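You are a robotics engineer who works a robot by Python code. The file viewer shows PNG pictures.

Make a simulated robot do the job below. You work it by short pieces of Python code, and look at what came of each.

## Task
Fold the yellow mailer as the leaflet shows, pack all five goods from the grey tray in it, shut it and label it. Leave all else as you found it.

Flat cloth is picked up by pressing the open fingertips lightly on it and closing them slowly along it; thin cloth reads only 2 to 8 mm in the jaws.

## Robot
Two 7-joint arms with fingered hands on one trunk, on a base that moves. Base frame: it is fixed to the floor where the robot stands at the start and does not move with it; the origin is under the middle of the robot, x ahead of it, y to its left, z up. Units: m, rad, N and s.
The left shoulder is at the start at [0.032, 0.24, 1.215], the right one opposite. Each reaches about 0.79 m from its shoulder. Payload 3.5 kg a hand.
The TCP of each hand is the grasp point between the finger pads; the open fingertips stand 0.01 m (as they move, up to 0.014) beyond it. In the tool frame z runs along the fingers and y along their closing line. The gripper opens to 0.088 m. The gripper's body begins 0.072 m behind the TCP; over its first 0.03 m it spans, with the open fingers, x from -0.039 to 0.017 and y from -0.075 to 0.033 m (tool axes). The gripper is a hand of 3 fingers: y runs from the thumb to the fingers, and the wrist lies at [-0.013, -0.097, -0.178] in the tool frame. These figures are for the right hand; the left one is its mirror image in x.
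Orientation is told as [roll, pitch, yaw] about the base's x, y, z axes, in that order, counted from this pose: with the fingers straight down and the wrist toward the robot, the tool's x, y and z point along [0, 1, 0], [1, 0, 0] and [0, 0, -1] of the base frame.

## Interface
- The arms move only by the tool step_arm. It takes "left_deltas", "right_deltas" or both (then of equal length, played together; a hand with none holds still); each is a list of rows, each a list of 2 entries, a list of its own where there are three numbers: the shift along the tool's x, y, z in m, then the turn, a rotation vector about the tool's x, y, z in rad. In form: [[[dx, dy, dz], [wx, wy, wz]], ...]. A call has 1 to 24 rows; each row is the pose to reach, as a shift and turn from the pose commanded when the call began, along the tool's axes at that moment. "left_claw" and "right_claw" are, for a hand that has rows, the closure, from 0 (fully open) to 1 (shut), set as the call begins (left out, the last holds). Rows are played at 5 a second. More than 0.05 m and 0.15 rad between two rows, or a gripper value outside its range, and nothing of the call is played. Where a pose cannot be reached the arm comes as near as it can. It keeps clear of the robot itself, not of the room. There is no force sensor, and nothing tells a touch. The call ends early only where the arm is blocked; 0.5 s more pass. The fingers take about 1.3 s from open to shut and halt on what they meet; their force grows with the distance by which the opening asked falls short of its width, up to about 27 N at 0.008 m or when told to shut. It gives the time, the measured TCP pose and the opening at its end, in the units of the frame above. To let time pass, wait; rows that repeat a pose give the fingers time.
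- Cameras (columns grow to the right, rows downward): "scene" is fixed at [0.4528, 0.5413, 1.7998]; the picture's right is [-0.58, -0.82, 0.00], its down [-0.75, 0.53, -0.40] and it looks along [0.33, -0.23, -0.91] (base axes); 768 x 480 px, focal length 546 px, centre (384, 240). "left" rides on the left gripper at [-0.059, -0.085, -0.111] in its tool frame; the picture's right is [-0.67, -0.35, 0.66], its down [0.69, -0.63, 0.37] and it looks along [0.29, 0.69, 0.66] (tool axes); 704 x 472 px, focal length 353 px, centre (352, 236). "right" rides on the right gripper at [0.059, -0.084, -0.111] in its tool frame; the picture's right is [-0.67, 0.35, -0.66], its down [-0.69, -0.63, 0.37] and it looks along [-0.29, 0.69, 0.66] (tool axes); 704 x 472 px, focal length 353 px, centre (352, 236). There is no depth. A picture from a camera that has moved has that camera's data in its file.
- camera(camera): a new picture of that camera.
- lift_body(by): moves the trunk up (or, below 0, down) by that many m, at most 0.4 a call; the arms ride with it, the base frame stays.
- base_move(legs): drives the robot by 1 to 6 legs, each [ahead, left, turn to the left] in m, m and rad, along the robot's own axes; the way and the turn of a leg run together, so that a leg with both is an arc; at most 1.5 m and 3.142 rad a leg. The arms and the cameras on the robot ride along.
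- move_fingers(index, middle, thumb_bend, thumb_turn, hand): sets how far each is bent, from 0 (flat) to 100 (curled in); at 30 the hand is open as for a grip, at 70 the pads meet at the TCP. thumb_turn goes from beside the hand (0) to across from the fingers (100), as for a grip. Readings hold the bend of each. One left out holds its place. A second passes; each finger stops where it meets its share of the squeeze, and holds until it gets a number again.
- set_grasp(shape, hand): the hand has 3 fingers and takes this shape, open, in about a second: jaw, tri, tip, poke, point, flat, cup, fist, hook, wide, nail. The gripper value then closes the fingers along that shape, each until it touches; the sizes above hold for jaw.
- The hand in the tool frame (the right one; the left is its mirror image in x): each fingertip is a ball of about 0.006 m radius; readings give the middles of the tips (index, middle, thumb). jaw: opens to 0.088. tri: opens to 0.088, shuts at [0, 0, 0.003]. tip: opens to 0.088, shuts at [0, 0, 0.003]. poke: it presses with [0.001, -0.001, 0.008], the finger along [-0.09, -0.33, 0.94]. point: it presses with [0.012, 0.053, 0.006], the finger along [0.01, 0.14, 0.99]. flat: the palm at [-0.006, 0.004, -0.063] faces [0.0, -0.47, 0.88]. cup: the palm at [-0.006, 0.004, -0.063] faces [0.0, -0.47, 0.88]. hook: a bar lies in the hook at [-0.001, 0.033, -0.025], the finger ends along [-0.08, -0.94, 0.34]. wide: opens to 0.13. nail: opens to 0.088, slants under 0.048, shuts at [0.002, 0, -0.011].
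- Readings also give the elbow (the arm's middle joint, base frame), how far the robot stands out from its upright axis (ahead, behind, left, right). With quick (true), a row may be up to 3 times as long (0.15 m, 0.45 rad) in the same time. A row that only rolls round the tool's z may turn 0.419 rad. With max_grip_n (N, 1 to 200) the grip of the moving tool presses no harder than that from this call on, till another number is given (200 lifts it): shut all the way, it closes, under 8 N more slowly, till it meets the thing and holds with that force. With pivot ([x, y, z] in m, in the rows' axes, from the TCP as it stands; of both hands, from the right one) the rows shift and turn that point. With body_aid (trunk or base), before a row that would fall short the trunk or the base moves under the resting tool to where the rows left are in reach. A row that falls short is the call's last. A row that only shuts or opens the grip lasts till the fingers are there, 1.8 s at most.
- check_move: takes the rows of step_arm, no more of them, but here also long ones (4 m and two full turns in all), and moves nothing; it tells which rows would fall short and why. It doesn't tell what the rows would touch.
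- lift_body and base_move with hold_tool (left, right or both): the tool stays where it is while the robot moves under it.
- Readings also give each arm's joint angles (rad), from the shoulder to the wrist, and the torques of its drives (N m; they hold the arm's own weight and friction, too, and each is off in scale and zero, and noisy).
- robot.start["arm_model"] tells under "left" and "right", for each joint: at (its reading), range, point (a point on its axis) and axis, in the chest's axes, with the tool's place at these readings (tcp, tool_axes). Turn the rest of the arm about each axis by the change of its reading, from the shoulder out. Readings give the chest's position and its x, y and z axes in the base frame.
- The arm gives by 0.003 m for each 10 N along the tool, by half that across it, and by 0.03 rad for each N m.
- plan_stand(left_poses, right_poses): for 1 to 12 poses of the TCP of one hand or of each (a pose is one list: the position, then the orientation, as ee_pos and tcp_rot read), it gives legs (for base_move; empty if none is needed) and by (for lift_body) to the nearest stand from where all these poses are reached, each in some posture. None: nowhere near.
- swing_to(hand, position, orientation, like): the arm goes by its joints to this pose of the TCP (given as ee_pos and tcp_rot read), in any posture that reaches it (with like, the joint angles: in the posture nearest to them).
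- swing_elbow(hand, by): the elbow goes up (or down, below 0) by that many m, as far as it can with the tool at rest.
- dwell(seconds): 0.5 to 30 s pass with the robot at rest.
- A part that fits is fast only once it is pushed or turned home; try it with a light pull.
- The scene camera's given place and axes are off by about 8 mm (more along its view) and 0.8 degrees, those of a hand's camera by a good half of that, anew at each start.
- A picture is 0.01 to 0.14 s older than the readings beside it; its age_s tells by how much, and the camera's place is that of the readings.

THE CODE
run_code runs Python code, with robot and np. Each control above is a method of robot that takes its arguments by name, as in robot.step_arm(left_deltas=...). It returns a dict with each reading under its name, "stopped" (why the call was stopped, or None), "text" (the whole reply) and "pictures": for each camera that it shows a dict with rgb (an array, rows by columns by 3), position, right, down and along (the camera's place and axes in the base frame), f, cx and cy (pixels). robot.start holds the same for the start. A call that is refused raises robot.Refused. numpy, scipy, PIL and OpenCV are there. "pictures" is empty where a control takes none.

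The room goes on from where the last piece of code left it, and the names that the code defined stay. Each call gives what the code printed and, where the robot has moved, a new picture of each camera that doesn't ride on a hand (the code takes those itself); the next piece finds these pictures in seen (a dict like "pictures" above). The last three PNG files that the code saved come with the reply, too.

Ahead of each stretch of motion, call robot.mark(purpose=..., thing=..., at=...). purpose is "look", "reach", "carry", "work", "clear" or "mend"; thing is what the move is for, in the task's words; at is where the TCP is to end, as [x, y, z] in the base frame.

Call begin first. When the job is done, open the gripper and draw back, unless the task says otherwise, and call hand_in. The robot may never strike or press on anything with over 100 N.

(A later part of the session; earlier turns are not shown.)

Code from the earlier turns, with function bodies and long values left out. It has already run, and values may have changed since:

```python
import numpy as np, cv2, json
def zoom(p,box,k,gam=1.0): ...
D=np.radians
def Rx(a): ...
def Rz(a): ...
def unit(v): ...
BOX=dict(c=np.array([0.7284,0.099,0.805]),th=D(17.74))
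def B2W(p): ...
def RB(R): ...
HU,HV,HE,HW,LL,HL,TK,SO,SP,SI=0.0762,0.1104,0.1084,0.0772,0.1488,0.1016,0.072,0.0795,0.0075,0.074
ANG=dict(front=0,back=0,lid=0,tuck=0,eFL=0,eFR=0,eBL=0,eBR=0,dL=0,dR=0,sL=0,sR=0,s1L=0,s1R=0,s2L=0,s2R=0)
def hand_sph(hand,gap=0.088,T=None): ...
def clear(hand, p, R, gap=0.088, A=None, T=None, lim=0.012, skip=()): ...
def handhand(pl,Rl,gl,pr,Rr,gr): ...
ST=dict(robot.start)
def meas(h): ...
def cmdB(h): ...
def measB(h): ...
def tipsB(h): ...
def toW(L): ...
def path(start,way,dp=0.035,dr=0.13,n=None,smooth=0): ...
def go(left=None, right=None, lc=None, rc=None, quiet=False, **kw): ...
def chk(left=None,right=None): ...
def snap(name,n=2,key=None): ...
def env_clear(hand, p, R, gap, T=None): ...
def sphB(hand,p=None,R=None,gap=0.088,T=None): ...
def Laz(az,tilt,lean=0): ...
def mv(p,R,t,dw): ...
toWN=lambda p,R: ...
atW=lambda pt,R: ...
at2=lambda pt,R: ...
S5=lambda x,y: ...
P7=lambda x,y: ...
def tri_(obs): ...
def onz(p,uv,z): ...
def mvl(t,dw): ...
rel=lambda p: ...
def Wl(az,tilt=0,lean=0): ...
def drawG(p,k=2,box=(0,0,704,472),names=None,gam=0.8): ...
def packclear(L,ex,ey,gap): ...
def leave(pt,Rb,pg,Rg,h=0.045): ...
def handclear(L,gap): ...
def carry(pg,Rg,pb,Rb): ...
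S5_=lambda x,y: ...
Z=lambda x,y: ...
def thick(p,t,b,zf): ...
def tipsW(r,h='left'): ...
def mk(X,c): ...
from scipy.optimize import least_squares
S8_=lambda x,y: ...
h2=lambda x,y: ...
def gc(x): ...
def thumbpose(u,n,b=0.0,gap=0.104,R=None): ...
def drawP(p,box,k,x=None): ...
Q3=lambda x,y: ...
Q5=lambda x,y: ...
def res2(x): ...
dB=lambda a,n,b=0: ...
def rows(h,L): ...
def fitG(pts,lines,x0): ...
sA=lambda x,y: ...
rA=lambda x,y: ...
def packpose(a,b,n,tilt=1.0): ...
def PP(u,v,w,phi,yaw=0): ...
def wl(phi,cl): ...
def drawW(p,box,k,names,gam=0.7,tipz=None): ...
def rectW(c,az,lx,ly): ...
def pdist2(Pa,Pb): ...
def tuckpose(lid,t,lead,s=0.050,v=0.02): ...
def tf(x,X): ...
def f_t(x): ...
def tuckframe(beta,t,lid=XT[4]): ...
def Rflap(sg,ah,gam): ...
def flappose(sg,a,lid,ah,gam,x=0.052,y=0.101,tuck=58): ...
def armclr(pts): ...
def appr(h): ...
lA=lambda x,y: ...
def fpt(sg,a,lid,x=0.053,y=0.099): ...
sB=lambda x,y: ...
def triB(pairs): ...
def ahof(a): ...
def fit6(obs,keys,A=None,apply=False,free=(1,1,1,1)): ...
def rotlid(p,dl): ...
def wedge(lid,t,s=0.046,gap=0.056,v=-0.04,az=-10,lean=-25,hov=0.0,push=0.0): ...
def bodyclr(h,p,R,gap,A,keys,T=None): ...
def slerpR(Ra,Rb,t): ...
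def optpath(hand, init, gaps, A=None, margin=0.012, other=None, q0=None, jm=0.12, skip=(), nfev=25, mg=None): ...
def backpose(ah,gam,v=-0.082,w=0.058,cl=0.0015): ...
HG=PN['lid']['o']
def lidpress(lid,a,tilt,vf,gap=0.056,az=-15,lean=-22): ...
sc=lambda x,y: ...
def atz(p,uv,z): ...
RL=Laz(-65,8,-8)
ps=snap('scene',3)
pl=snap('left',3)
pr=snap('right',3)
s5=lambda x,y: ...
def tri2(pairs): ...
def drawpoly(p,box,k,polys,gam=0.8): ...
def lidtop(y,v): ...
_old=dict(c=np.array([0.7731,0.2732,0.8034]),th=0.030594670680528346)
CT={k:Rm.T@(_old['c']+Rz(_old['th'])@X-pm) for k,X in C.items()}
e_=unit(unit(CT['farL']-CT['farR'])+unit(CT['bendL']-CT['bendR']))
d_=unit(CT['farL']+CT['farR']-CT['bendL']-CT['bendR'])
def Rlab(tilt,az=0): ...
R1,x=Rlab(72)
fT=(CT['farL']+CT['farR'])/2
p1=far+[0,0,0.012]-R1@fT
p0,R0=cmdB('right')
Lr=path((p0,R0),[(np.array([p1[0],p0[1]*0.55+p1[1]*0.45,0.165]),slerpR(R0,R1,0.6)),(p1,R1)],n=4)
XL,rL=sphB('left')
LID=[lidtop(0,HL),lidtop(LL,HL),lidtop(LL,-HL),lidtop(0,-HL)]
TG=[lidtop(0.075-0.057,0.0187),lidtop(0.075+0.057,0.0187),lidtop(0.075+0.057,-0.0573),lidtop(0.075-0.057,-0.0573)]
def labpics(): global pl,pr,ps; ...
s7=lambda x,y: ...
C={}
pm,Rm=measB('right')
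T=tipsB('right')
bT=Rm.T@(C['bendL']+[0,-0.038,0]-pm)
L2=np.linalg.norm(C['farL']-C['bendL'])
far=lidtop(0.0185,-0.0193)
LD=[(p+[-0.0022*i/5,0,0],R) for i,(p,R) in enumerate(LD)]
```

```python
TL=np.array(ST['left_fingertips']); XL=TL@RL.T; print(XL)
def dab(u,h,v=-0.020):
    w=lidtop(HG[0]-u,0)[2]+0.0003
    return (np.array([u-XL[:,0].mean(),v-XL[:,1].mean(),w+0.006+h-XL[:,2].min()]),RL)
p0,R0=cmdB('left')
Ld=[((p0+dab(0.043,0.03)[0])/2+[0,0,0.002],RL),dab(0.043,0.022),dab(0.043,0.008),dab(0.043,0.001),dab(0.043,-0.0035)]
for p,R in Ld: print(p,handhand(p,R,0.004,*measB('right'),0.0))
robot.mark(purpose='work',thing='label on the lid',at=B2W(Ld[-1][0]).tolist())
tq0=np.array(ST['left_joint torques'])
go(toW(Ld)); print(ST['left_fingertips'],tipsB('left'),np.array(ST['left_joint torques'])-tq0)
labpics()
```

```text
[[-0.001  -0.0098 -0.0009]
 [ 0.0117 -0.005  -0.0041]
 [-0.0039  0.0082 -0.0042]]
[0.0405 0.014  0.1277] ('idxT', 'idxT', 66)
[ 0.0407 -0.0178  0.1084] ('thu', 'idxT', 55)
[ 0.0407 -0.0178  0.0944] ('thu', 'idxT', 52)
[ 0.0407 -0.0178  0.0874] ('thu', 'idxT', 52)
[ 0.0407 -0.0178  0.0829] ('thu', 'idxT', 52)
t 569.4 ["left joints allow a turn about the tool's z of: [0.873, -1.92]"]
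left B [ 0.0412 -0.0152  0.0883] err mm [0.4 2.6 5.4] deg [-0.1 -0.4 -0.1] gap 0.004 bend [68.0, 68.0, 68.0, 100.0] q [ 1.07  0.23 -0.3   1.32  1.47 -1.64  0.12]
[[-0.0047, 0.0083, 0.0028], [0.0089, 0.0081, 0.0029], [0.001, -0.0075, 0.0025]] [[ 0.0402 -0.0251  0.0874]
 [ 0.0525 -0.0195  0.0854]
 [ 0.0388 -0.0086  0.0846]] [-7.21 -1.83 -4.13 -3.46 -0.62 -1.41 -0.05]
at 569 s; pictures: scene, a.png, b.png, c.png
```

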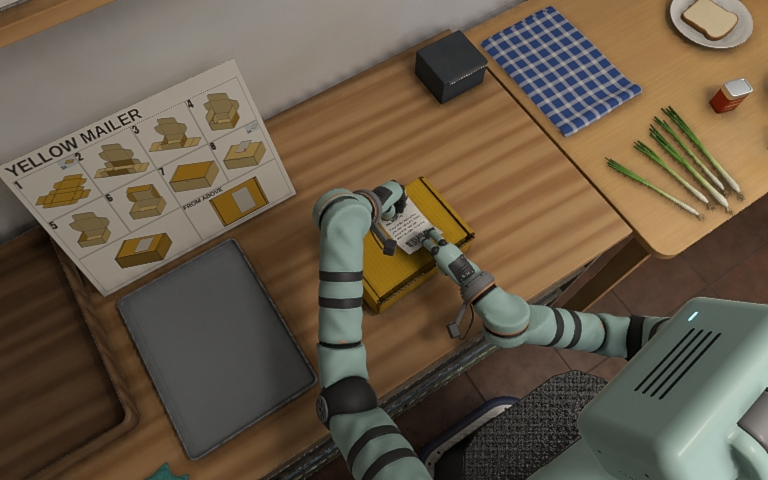

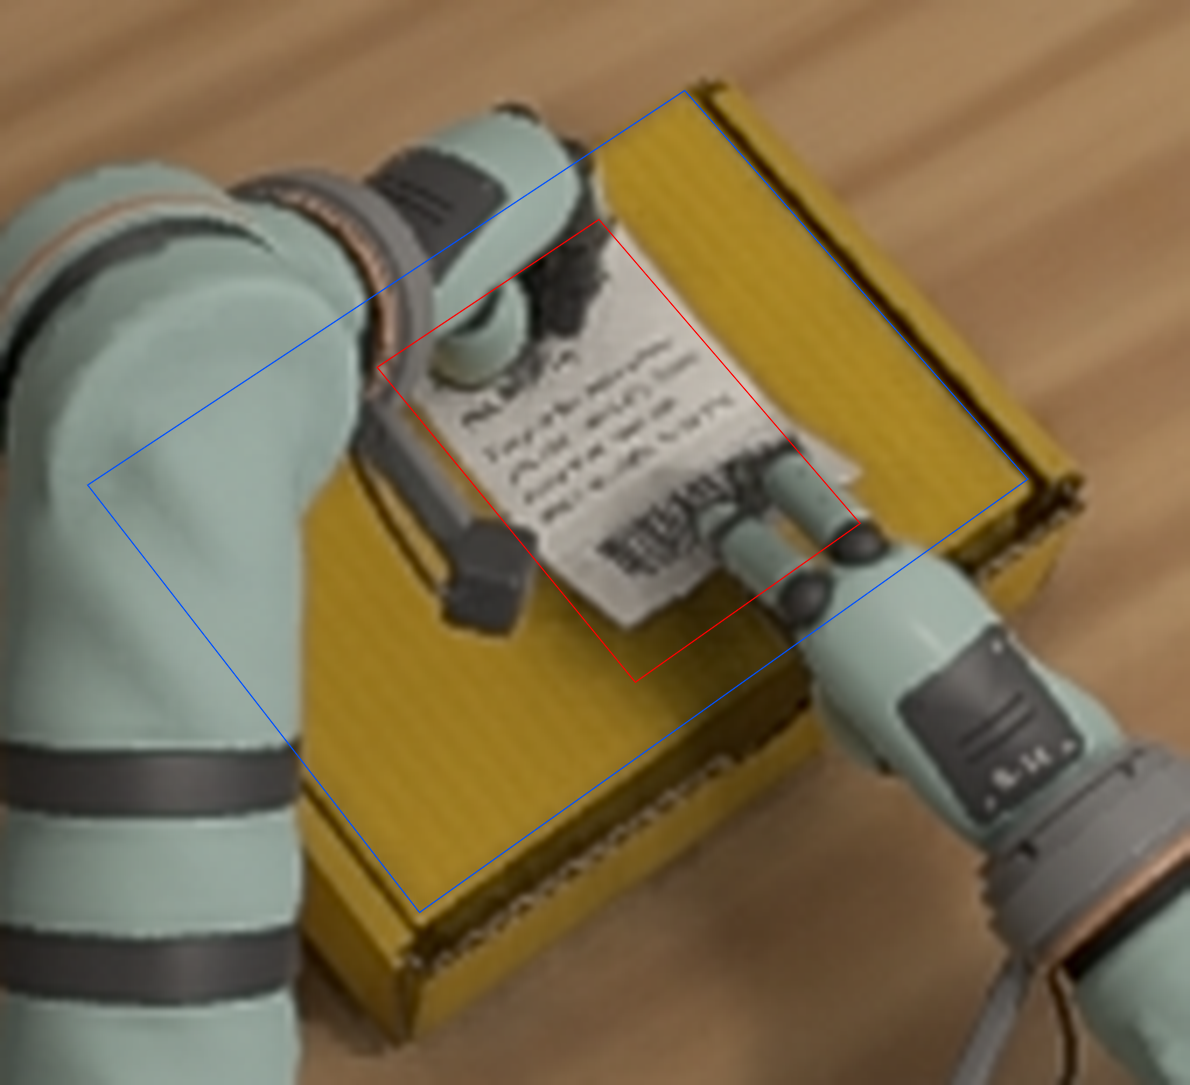

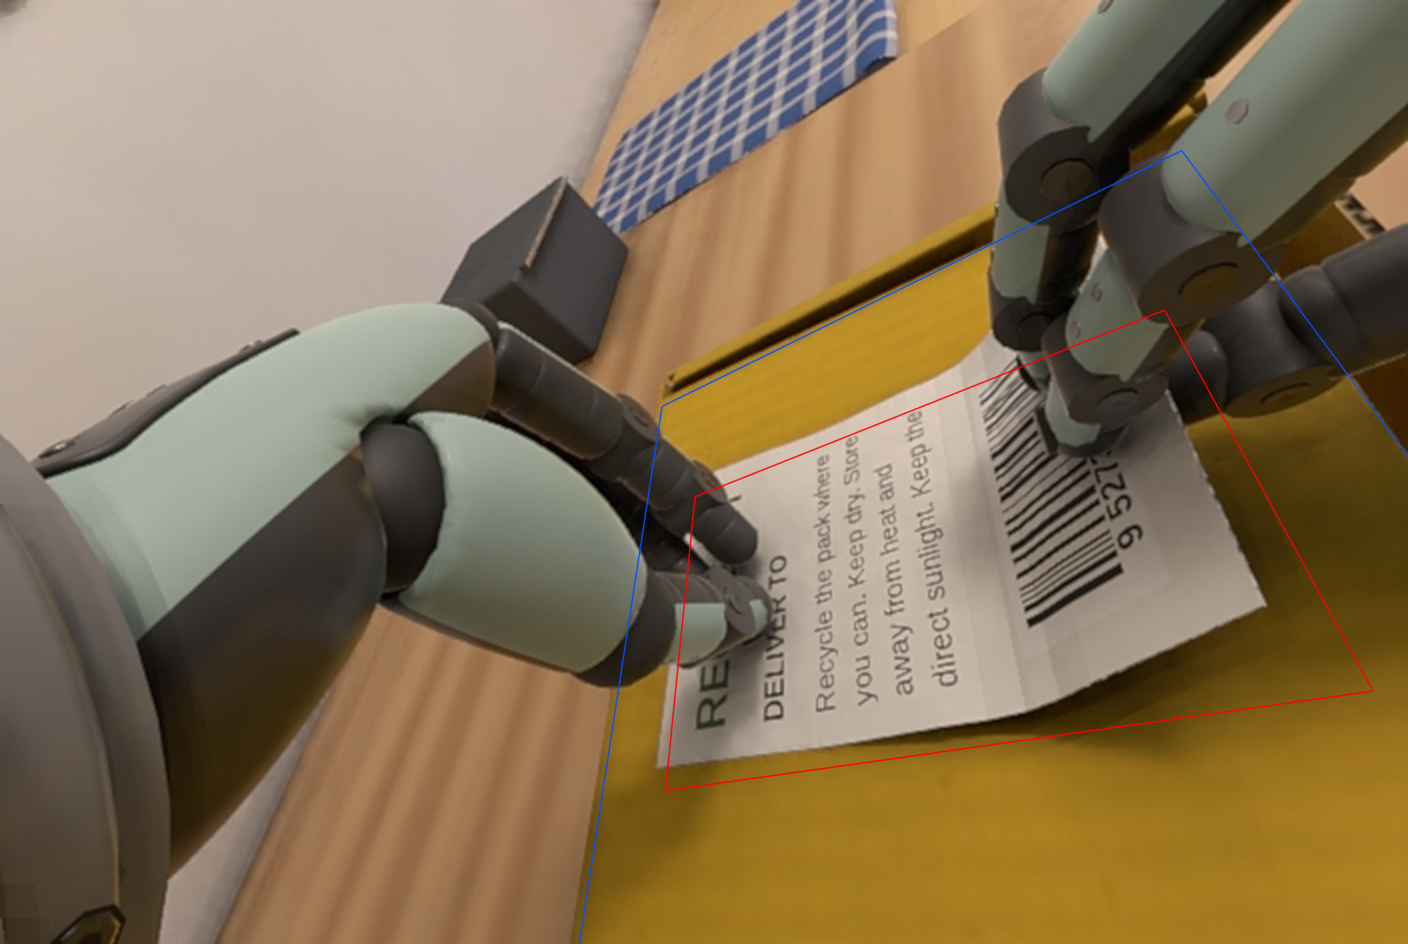

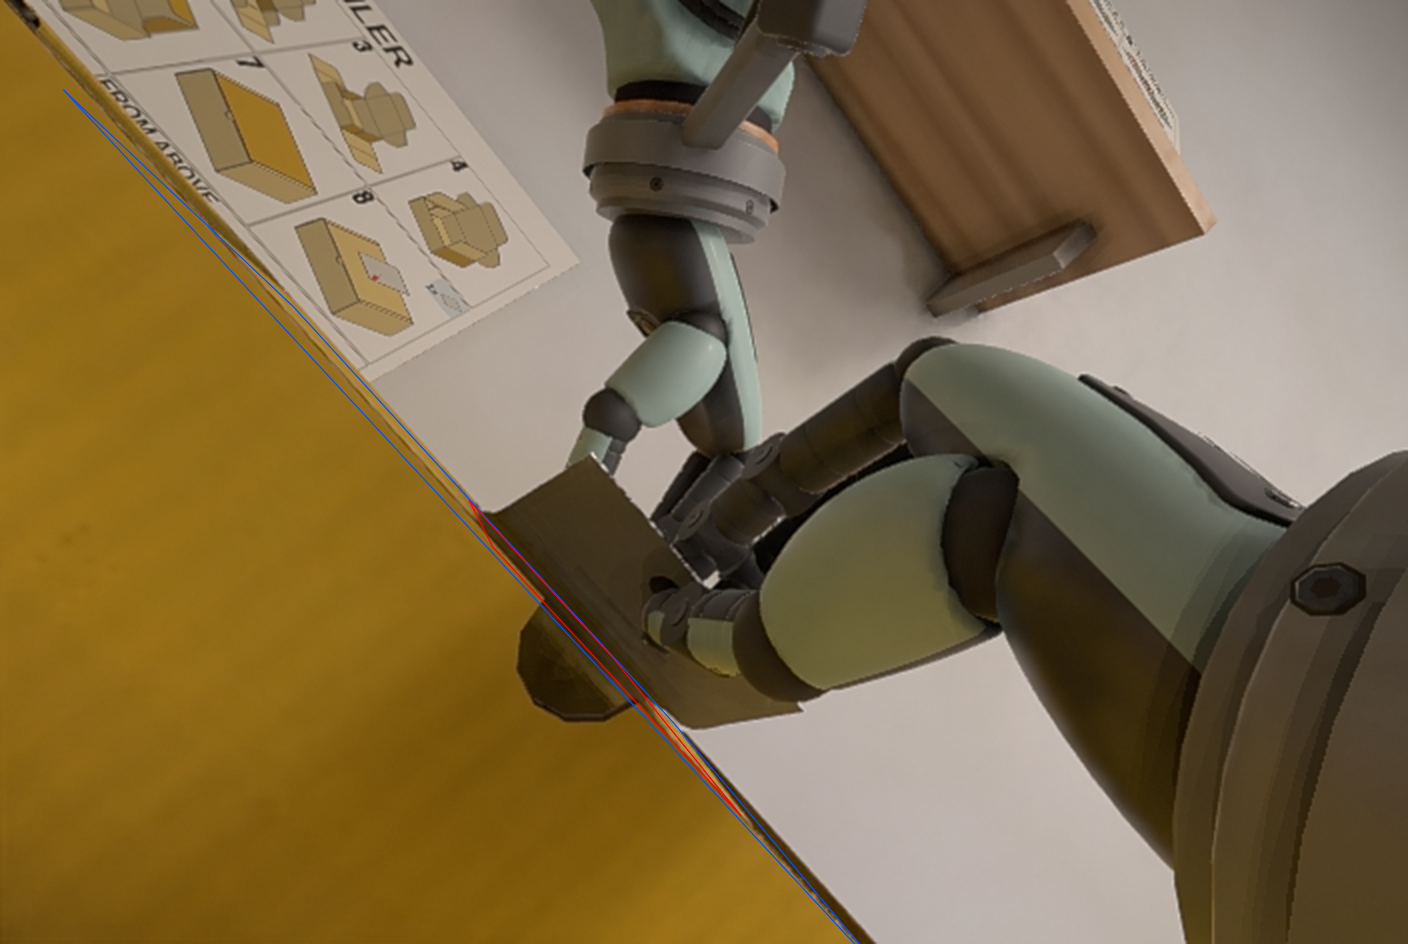

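```python
p0,R0=cmdB('right')
robot.mark(purpose='clear',thing='label',at=B2W(p0+[-0.05,-0.005,0.012]).tolist())
go(right=toW([(p0+[0,0,0.002],R0)]),rc=1-0.013/0.088,max_grip_n=200); print(ST['right_fingertips'])
Lr=[(p0+d,R0) for d in ([-0.008,0,0.003],[-0.02,0,0.004],[-0.035,-0.002,0.007],[-0.052,-0.006,0.013])]
go(right=toW(Lr))
labpics()
```

```text
t 570.0 ["right joints allow a turn about the tool's z of: [0.524, -4.712]"]
right B [-0.0367 -0.0198  0.0995] err mm [0.5 1.3 0.5] deg [-0.  -0.1  0.1] gap 0.0026 bend [71.0, 71.0, 68.0, 100.0] q [ 0.39  0.2  -0.76  2.04 -0.7  -1.12  1.24]
[[0.0042, 0.0047, 0.0014], [-0.0099, 0.0032, 0.0025], [0.0002, -0.0069, 0.0029]]
t 572.4 ["right joints allow a turn about the tool's z of: [0.524, -4.887]"]
right B [-0.0901 -0.0258  0.111 ] err mm [-0.9  1.2  1. ] deg [ 0.  -0.1  0.2] gap 0.0125 bend [64.0, 64.0, 64.0, 100.0] q [ 0.28  0.22 -0.83  2.22 -0.72 -1.19  1.19]
at 572 s; pictures: scene, a.png, b.png, c.png
```

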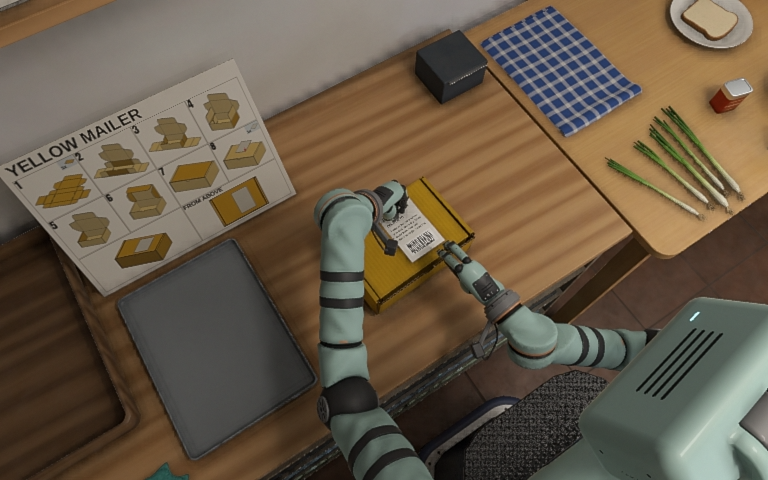

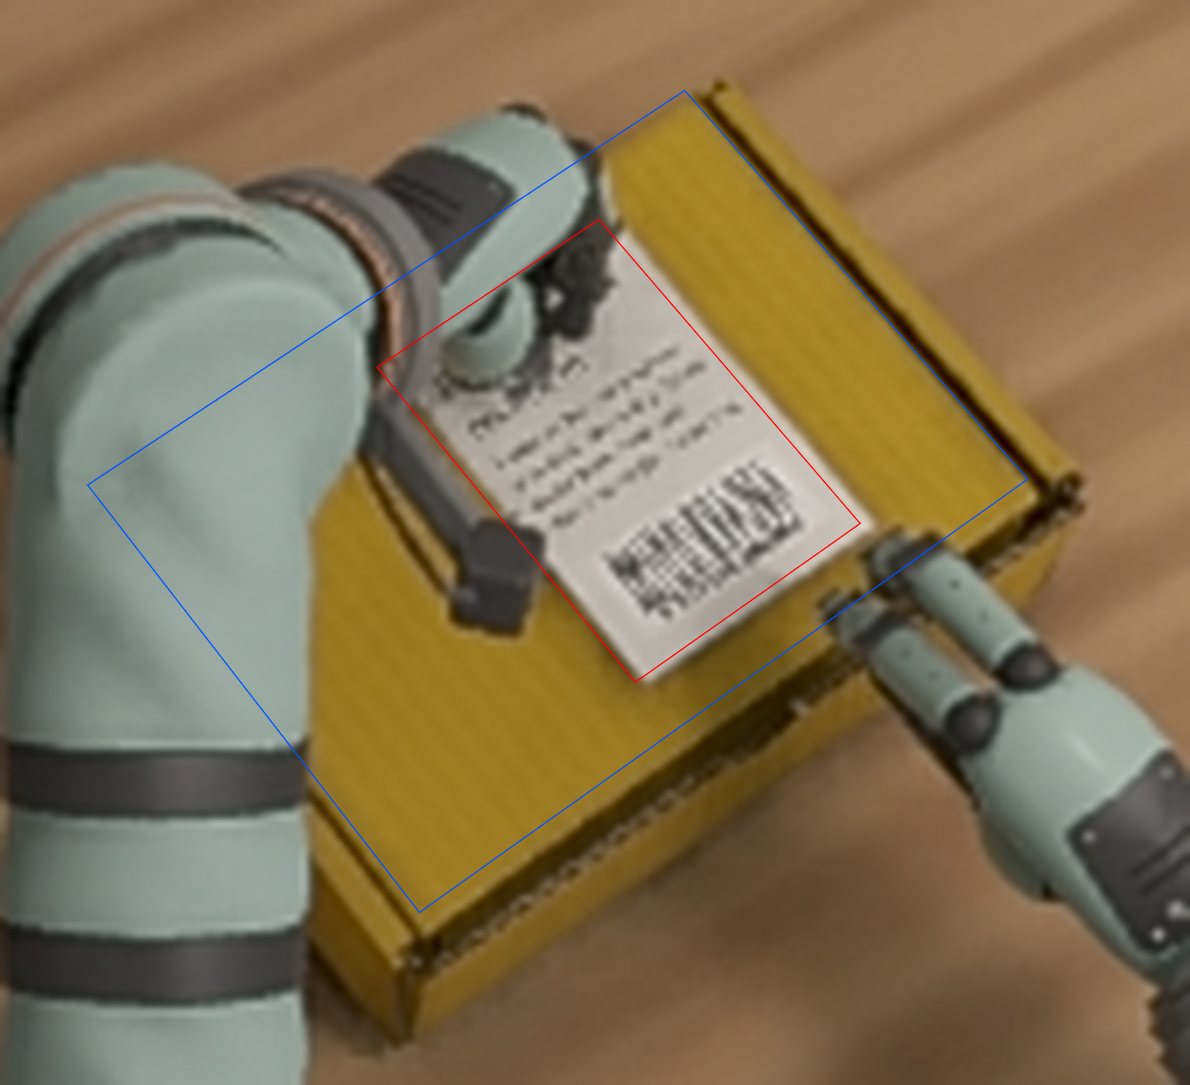

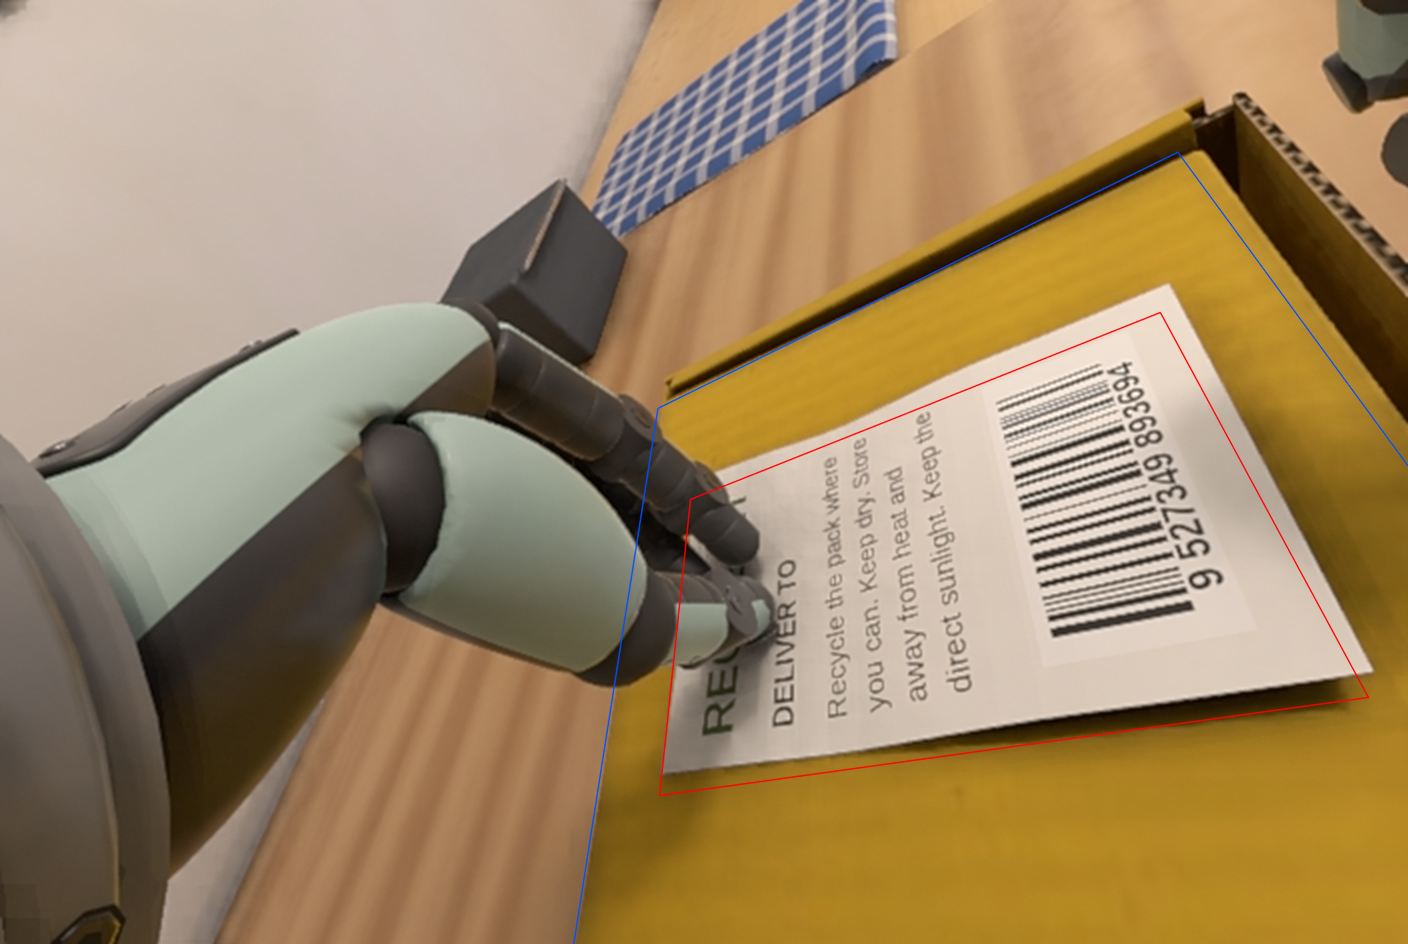

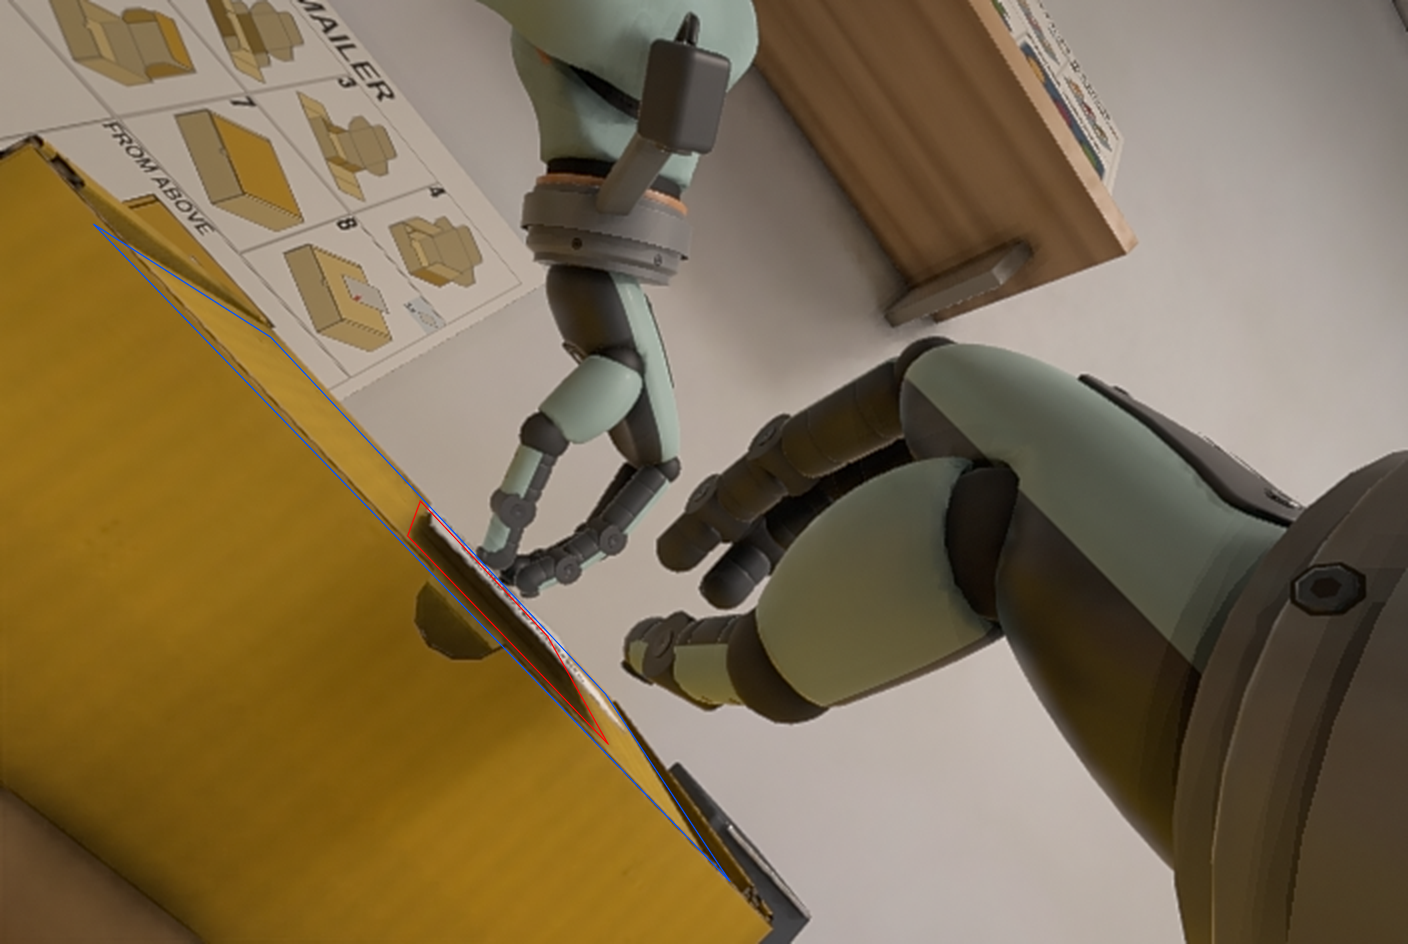

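```python
p0,R0=cmdB('right'); pe=np.array([-0.075,-0.21,0.17])
Lr=path((p0,R0),[(p0+[-0.004,-0.04,0.03],R0),(pe,Laz(8,48))],n=8,smooth=1)
L1=[dab(0.040,0.010),dab(0.022,0.015),dab(0.004,0.011),dab(0.003,0.004),dab(0.003,-0.0005)]
print([clear('right',p,R,0.088) for p,R in Lr],[env_clear('right',B2W(p),RB(R),0.088) for p,R in Lr]); print(chk(toW(L1),toW(Lr)))
robot.mark(purpose='work',thing='label on the lid',at=B2W(L1[-1][0]).tolist())
go(toW(L1),toW(Lr),rc=0); print(tipsB('left'))
L2_=[dab(0.000,0.010),dab(-0.019,0.015),dab(-0.038,0.011),dab(-0.039,0.004),dab(-0.039,-0.0005)]
robot.mark(purpose='work',thing='label on the lid',at=B2W(L2_[-1][0]).tolist())
go(toW(L2_)); print(tipsB('left'))
labpics()
```

```text
[{}, {}, {}, {}, {}, {}, {}, {}] [{}, {}, {}, {}, {}, {}, {}, {}]
every row is in reach
left fingertips at the last pose, as now bent (base frame): [[0.772, 0.246, 0.888], [0.786, 0.252, 0.885], [0.77, 0.263, 0.886]]
right fingertips at the last pose, as now bent (base frame): [[0.712, 0.068, 0.98], [0.714, 0.053, 0.981], [0.695, 0.06, 0.962]]
t 575.2 ["left joints allow a turn about the tool's z of: [1.396, -1.745]", "right joints allow a turn about the tool's z of: [0.349, -1.047]"]
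left B [ 0.0001 -0.0164  0.0865] err mm [-0.7  1.4  1. ] deg [ 0.1 -0.1  0.1] gap 0.0057 bend [69.0, 69.0, 67.0, 100.0] q [ 0.97  0.24 -0.33  1.54  1.46 -1.7   0.26]
right B [-0.0732 -0.2087  0.167 ] err mm [ 1.8  1.4 -3. ] deg [ 0.2  0.  -0.1] gap 0.0829 bend [30.0, 30.0, 34.0, 97.0] q [ 0.2   0.81 -0.16  2.49  0.29 -1.03  1.06]
[[-0.0009 -0.0263  0.0855]
 [ 0.0123 -0.0211  0.0831]
 [-0.0034 -0.0103  0.0839]]
t 576.7 ["left joints allow a turn about the tool's z of: [2.094, -1.571]"]
left B [-0.0422 -0.0174  0.0859] err mm [-0.9  0.4  0.8] deg [-0.  -0.2 -0. ] gap 0.0047 bend [69.0, 69.0, 68.0, 100.0] q [ 0.89  0.25 -0.37  1.73  1.45 -1.75  0.39]
[[-0.0431 -0.0272  0.085 ]
 [-0.03   -0.0221  0.0825]
 [-0.0453 -0.0104  0.0818]]
at 577 s; pictures: scene, a.png, b.png, c.png
```

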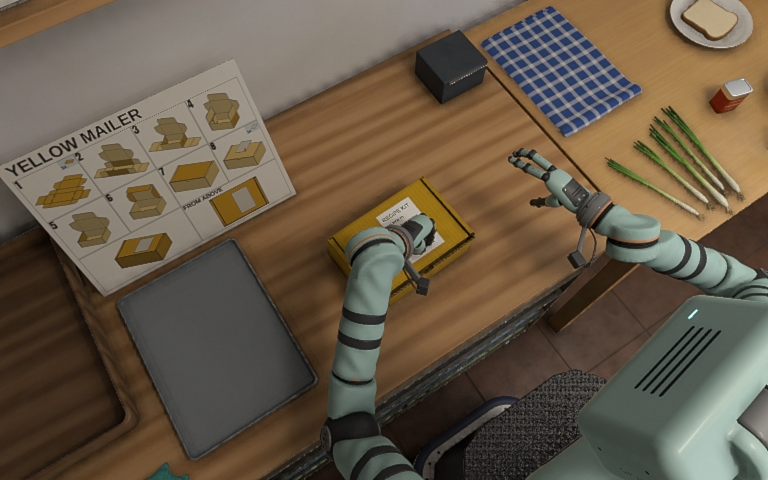

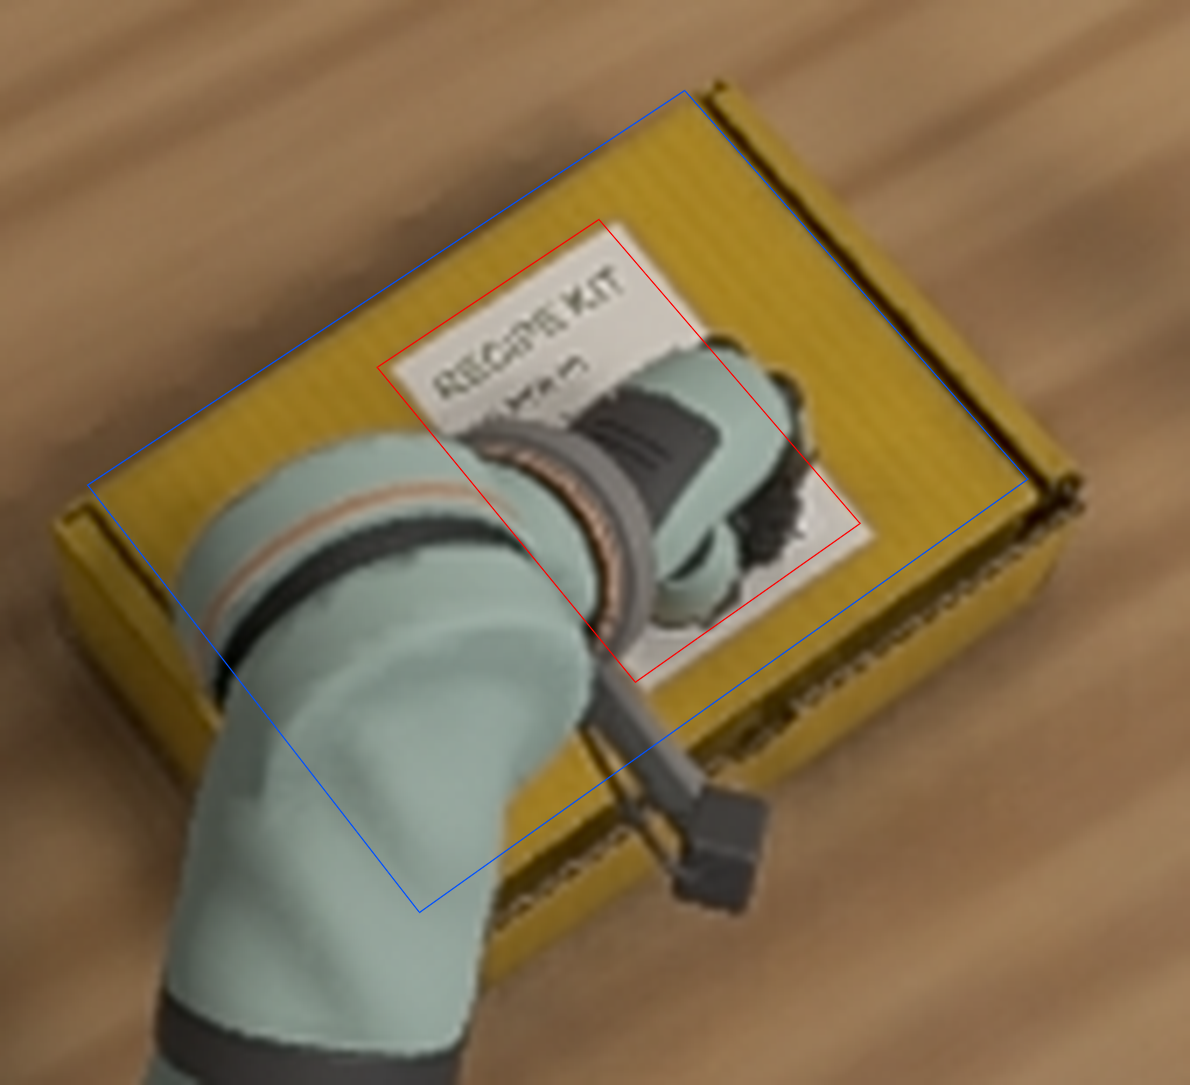

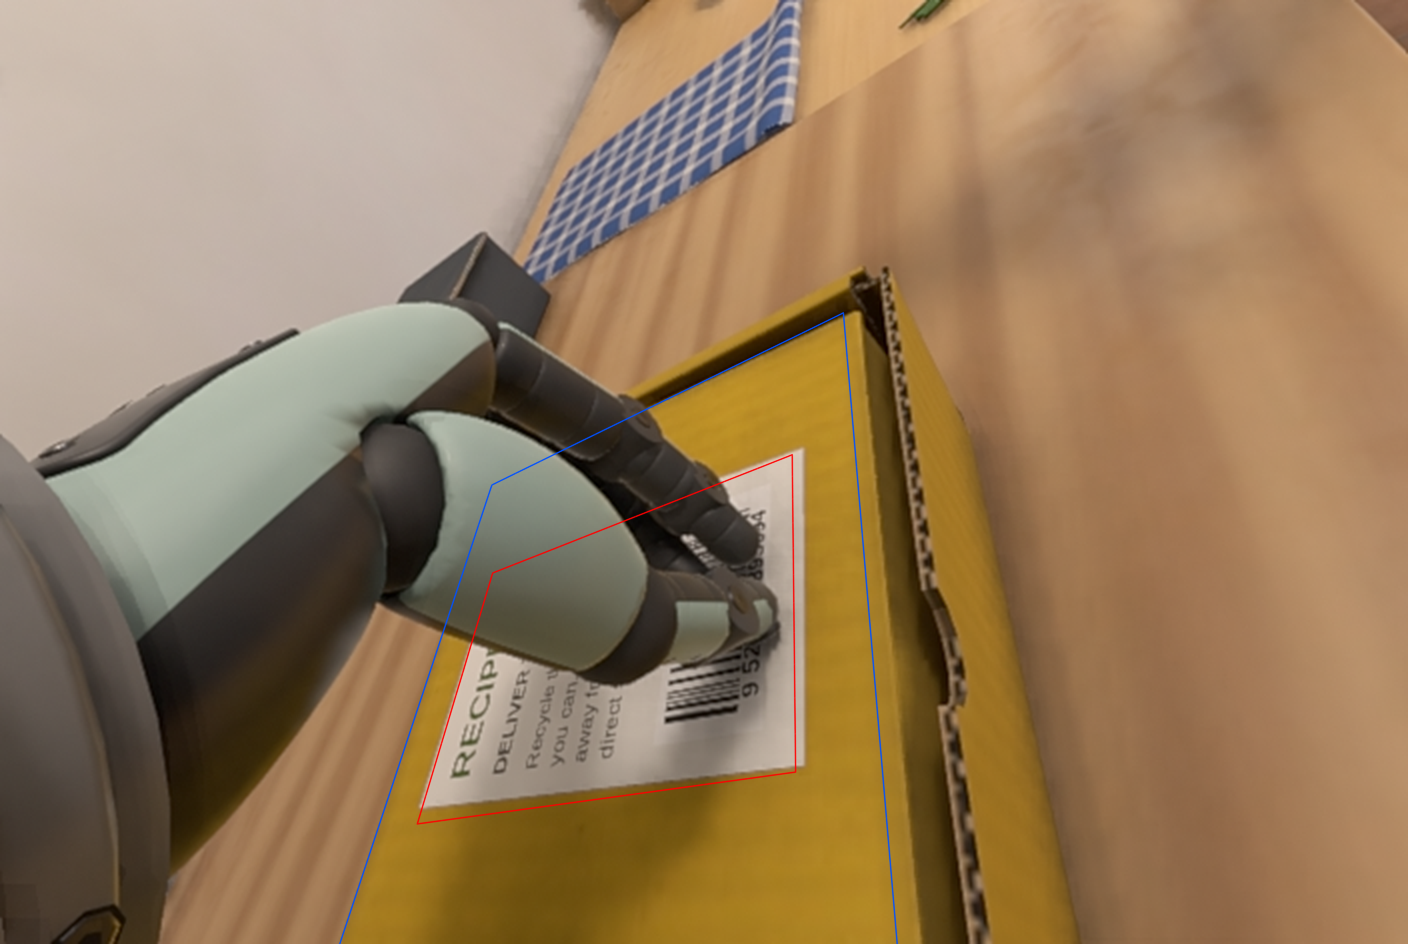

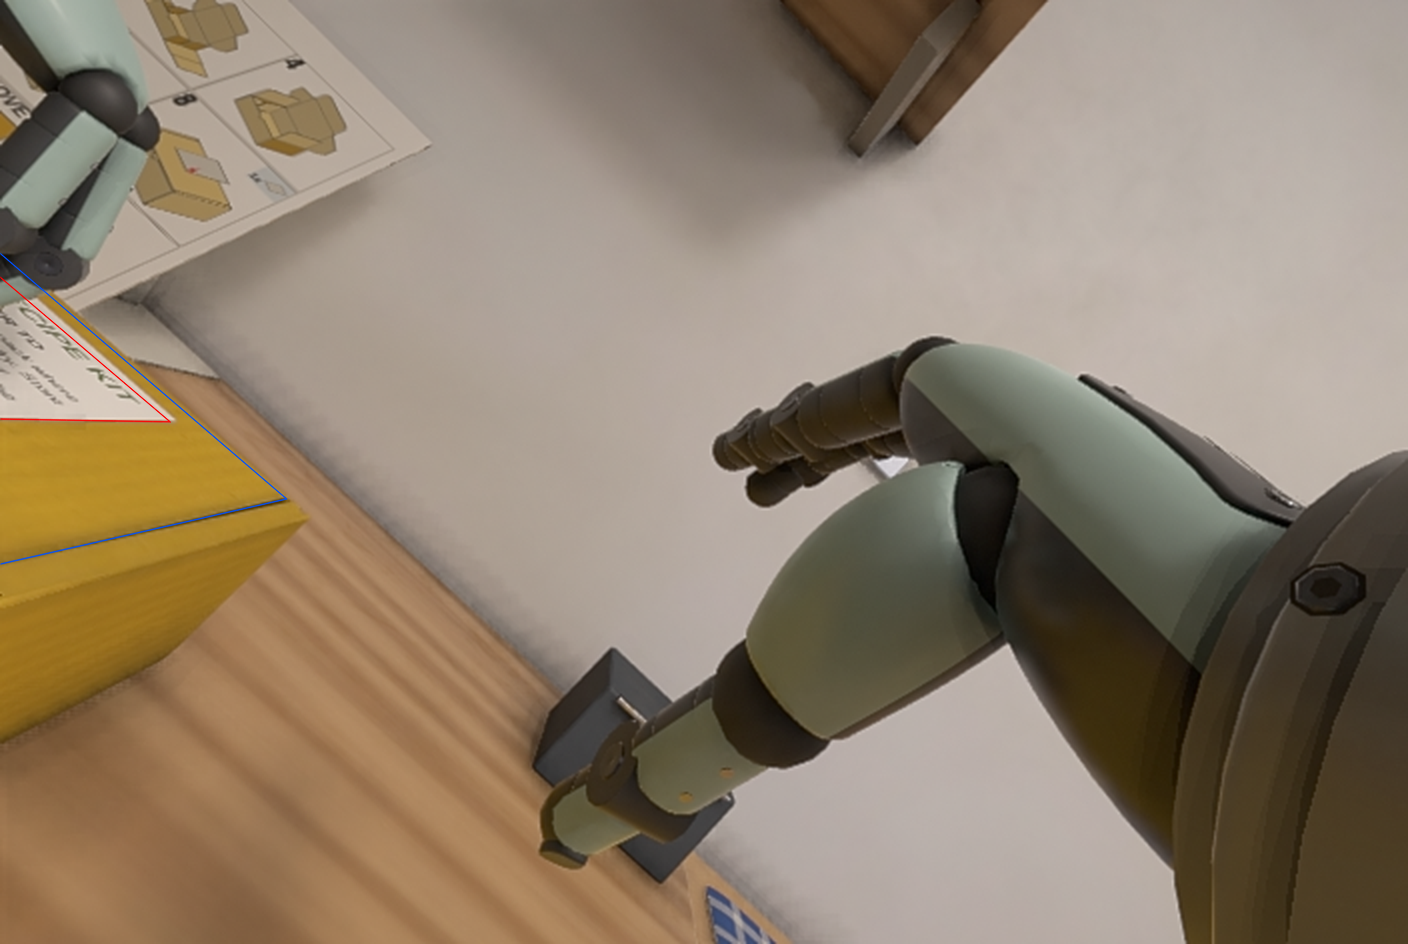

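```python
tq0=np.array(ST['left_joint torques'])
go(toW([dab(-0.039,-0.0035)])); print(tipsB('left'),np.array(ST['left_joint torques'])-tq0)
L3=[dab(-0.036,0.008),dab(-0.018,0.011),dab(0.001,0.007),dab(0.002,0.001),dab(0.002,-0.003)]
robot.mark(purpose='work',thing='label on the lid',at=B2W(L3[-1][0]).tolist())
go(toW(L3)); print(tipsB('left'),np.array(ST['left_joint torques'])-tq0)
pl=snap('left',3); zoom(pl,(200,100,704,472),2.8).save('b.png')
```

```text
t 577.1 ["left joints allow a turn about the tool's z of: [2.094, -1.571]"]
left B [-0.0424 -0.0172  0.0856] err mm [-1.1  0.6  3.5] deg [-0.  -0.2 -0. ] gap 0.0045 bend [69.0, 69.0, 68.0, 100.0] q [ 0.88  0.25 -0.37  1.73  1.44 -1.75  0.39]
[[-0.0433 -0.027   0.0847]
 [-0.0302 -0.0219  0.0822]
 [-0.0467 -0.0102  0.0825]] [-2.41  0.41 -1.18 -1.14 -0.26 -0.3  -0.05]
t 578.4 ["left joints allow a turn about the tool's z of: [1.396, -1.745]"]
left B [-0.0007 -0.0159  0.0862] err mm [-0.5  1.9  3.2] deg [-0.  -0.2 -0. ] gap 0.0052 bend [69.0, 69.0, 67.0, 100.0] q [ 0.97  0.24 -0.34  1.54  1.46 -1.7   0.26]
[[-0.0017 -0.0257  0.0853]
 [ 0.0115 -0.0207  0.0828]
 [-0.005  -0.0089  0.0831]] [-0.74  0.3  -0.93 -1.01 -0.21 -0.33 -0.05]
at 578 s; pictures: scene, b.png
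```

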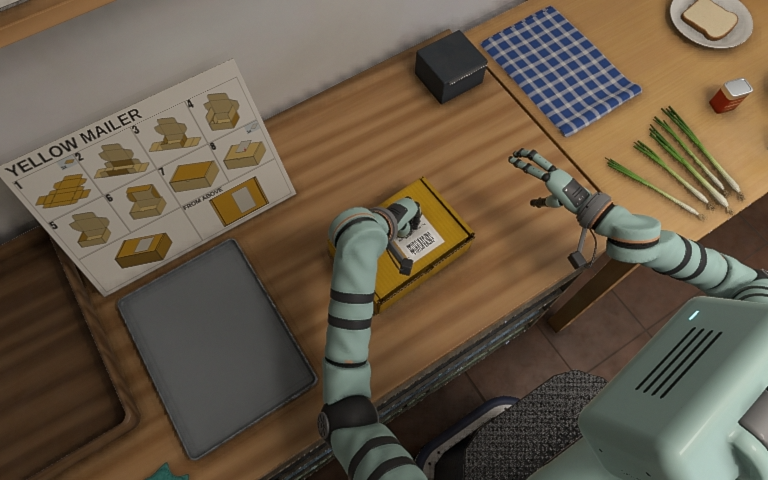

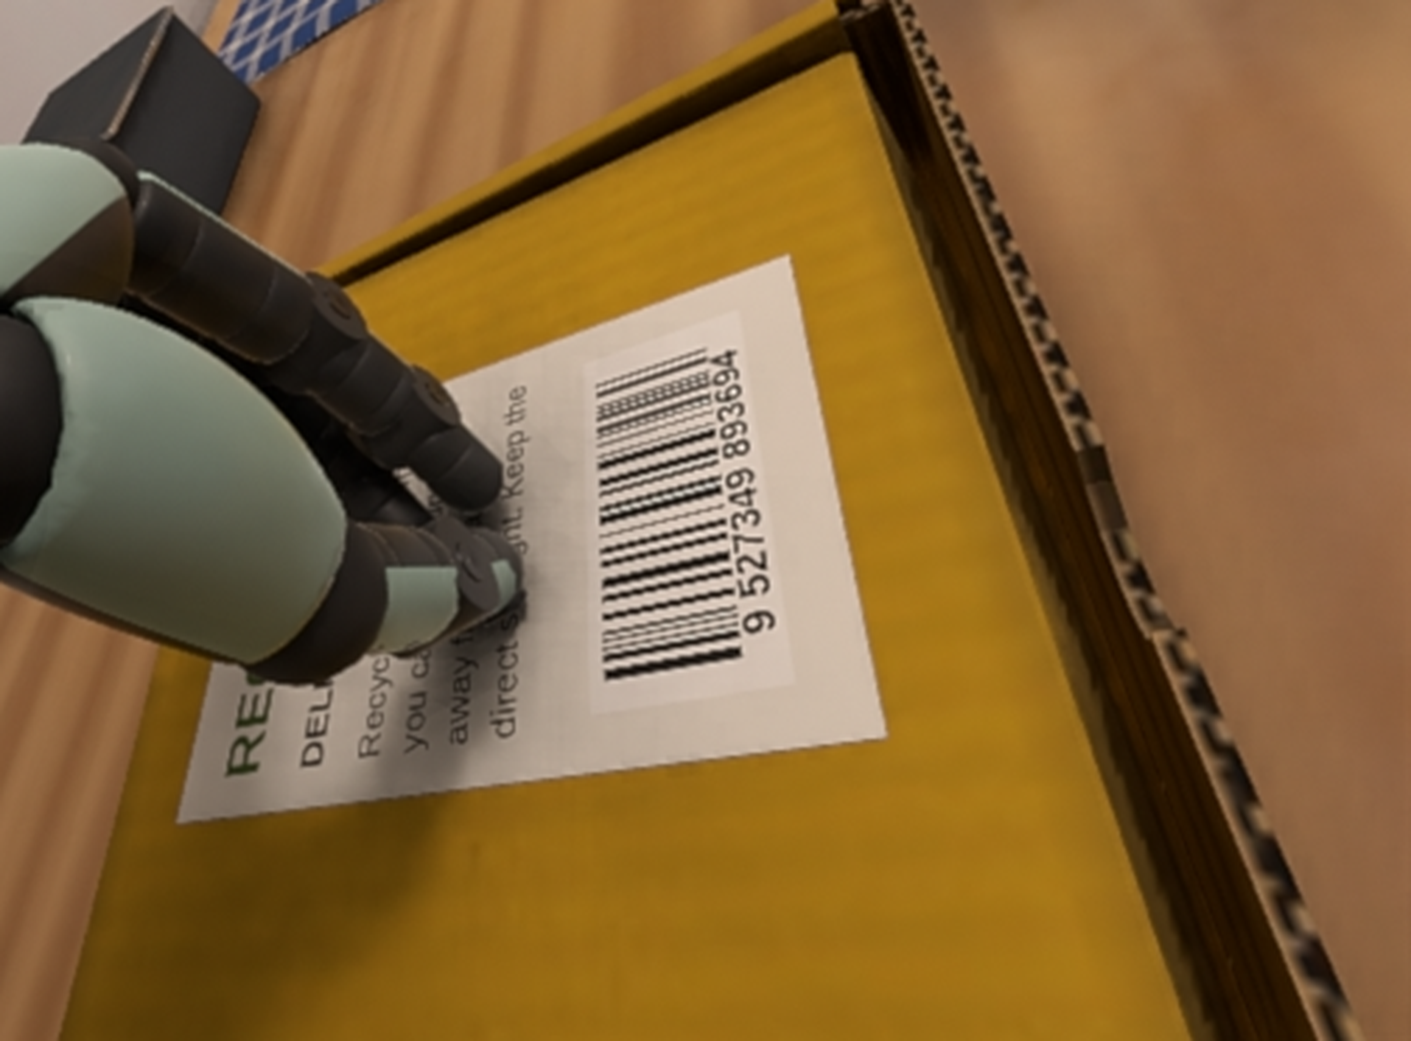

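```python
p0,R0=cmdB('left'); pe=np.array([-0.03,0.185,0.19]); Re=Laz(-58,18,-8)
La=[(p0+[0,0,0.012],R0),(p0+[0,0.008,0.032],R0)]
Lb=path(La[-1],[(p0+[-0.008,0.07,0.08],slerpR(R0,Re,0.4)),(pe,Re)],dp=0.035,smooth=1)
print(chk(toW(La+Lb)),[clear('left',p,R,0.1) for p,R in Lb])
robot.mark(purpose='clear',thing='yellow mailer',at=B2W(pe).tolist())
go(toW(La),quiet=True); go(toW(Lb),lc=0.25)
ps=snap('scene',4); pl=snap('left',3); pr=snap('right',3)
zoom(ps,(315,165,490,320),7,0.85).save('a.png'); zoom(pl,(0,0,704,472),2).save('b.png'); zoom(pr,(0,0,704,472),2).save('c.png')
```

```text
every row is in reach
left fingertips at the last pose, as now bent (base frame): [[0.739, 0.448, 0.994], [0.752, 0.456, 0.992], [0.735, 0.464, 0.989]] [{}, {}, {}, {}, {}, {}, {}]
t 581.1 ["left joints allow a turn about the tool's z of: [1.222, -1.92]"]
left B [-0.0331  0.1875  0.1909] err mm [-3.1  2.4  0.9] deg [ 0.1 -0.1  0.1] gap 0.0989 bend [28.0, 27.0, 13.0, 98.0] q [ 0.74  0.68  0.08  1.96  1.96 -1.85  0.38]
at 581 s; pictures: scene, a.png, b.png, c.png
```

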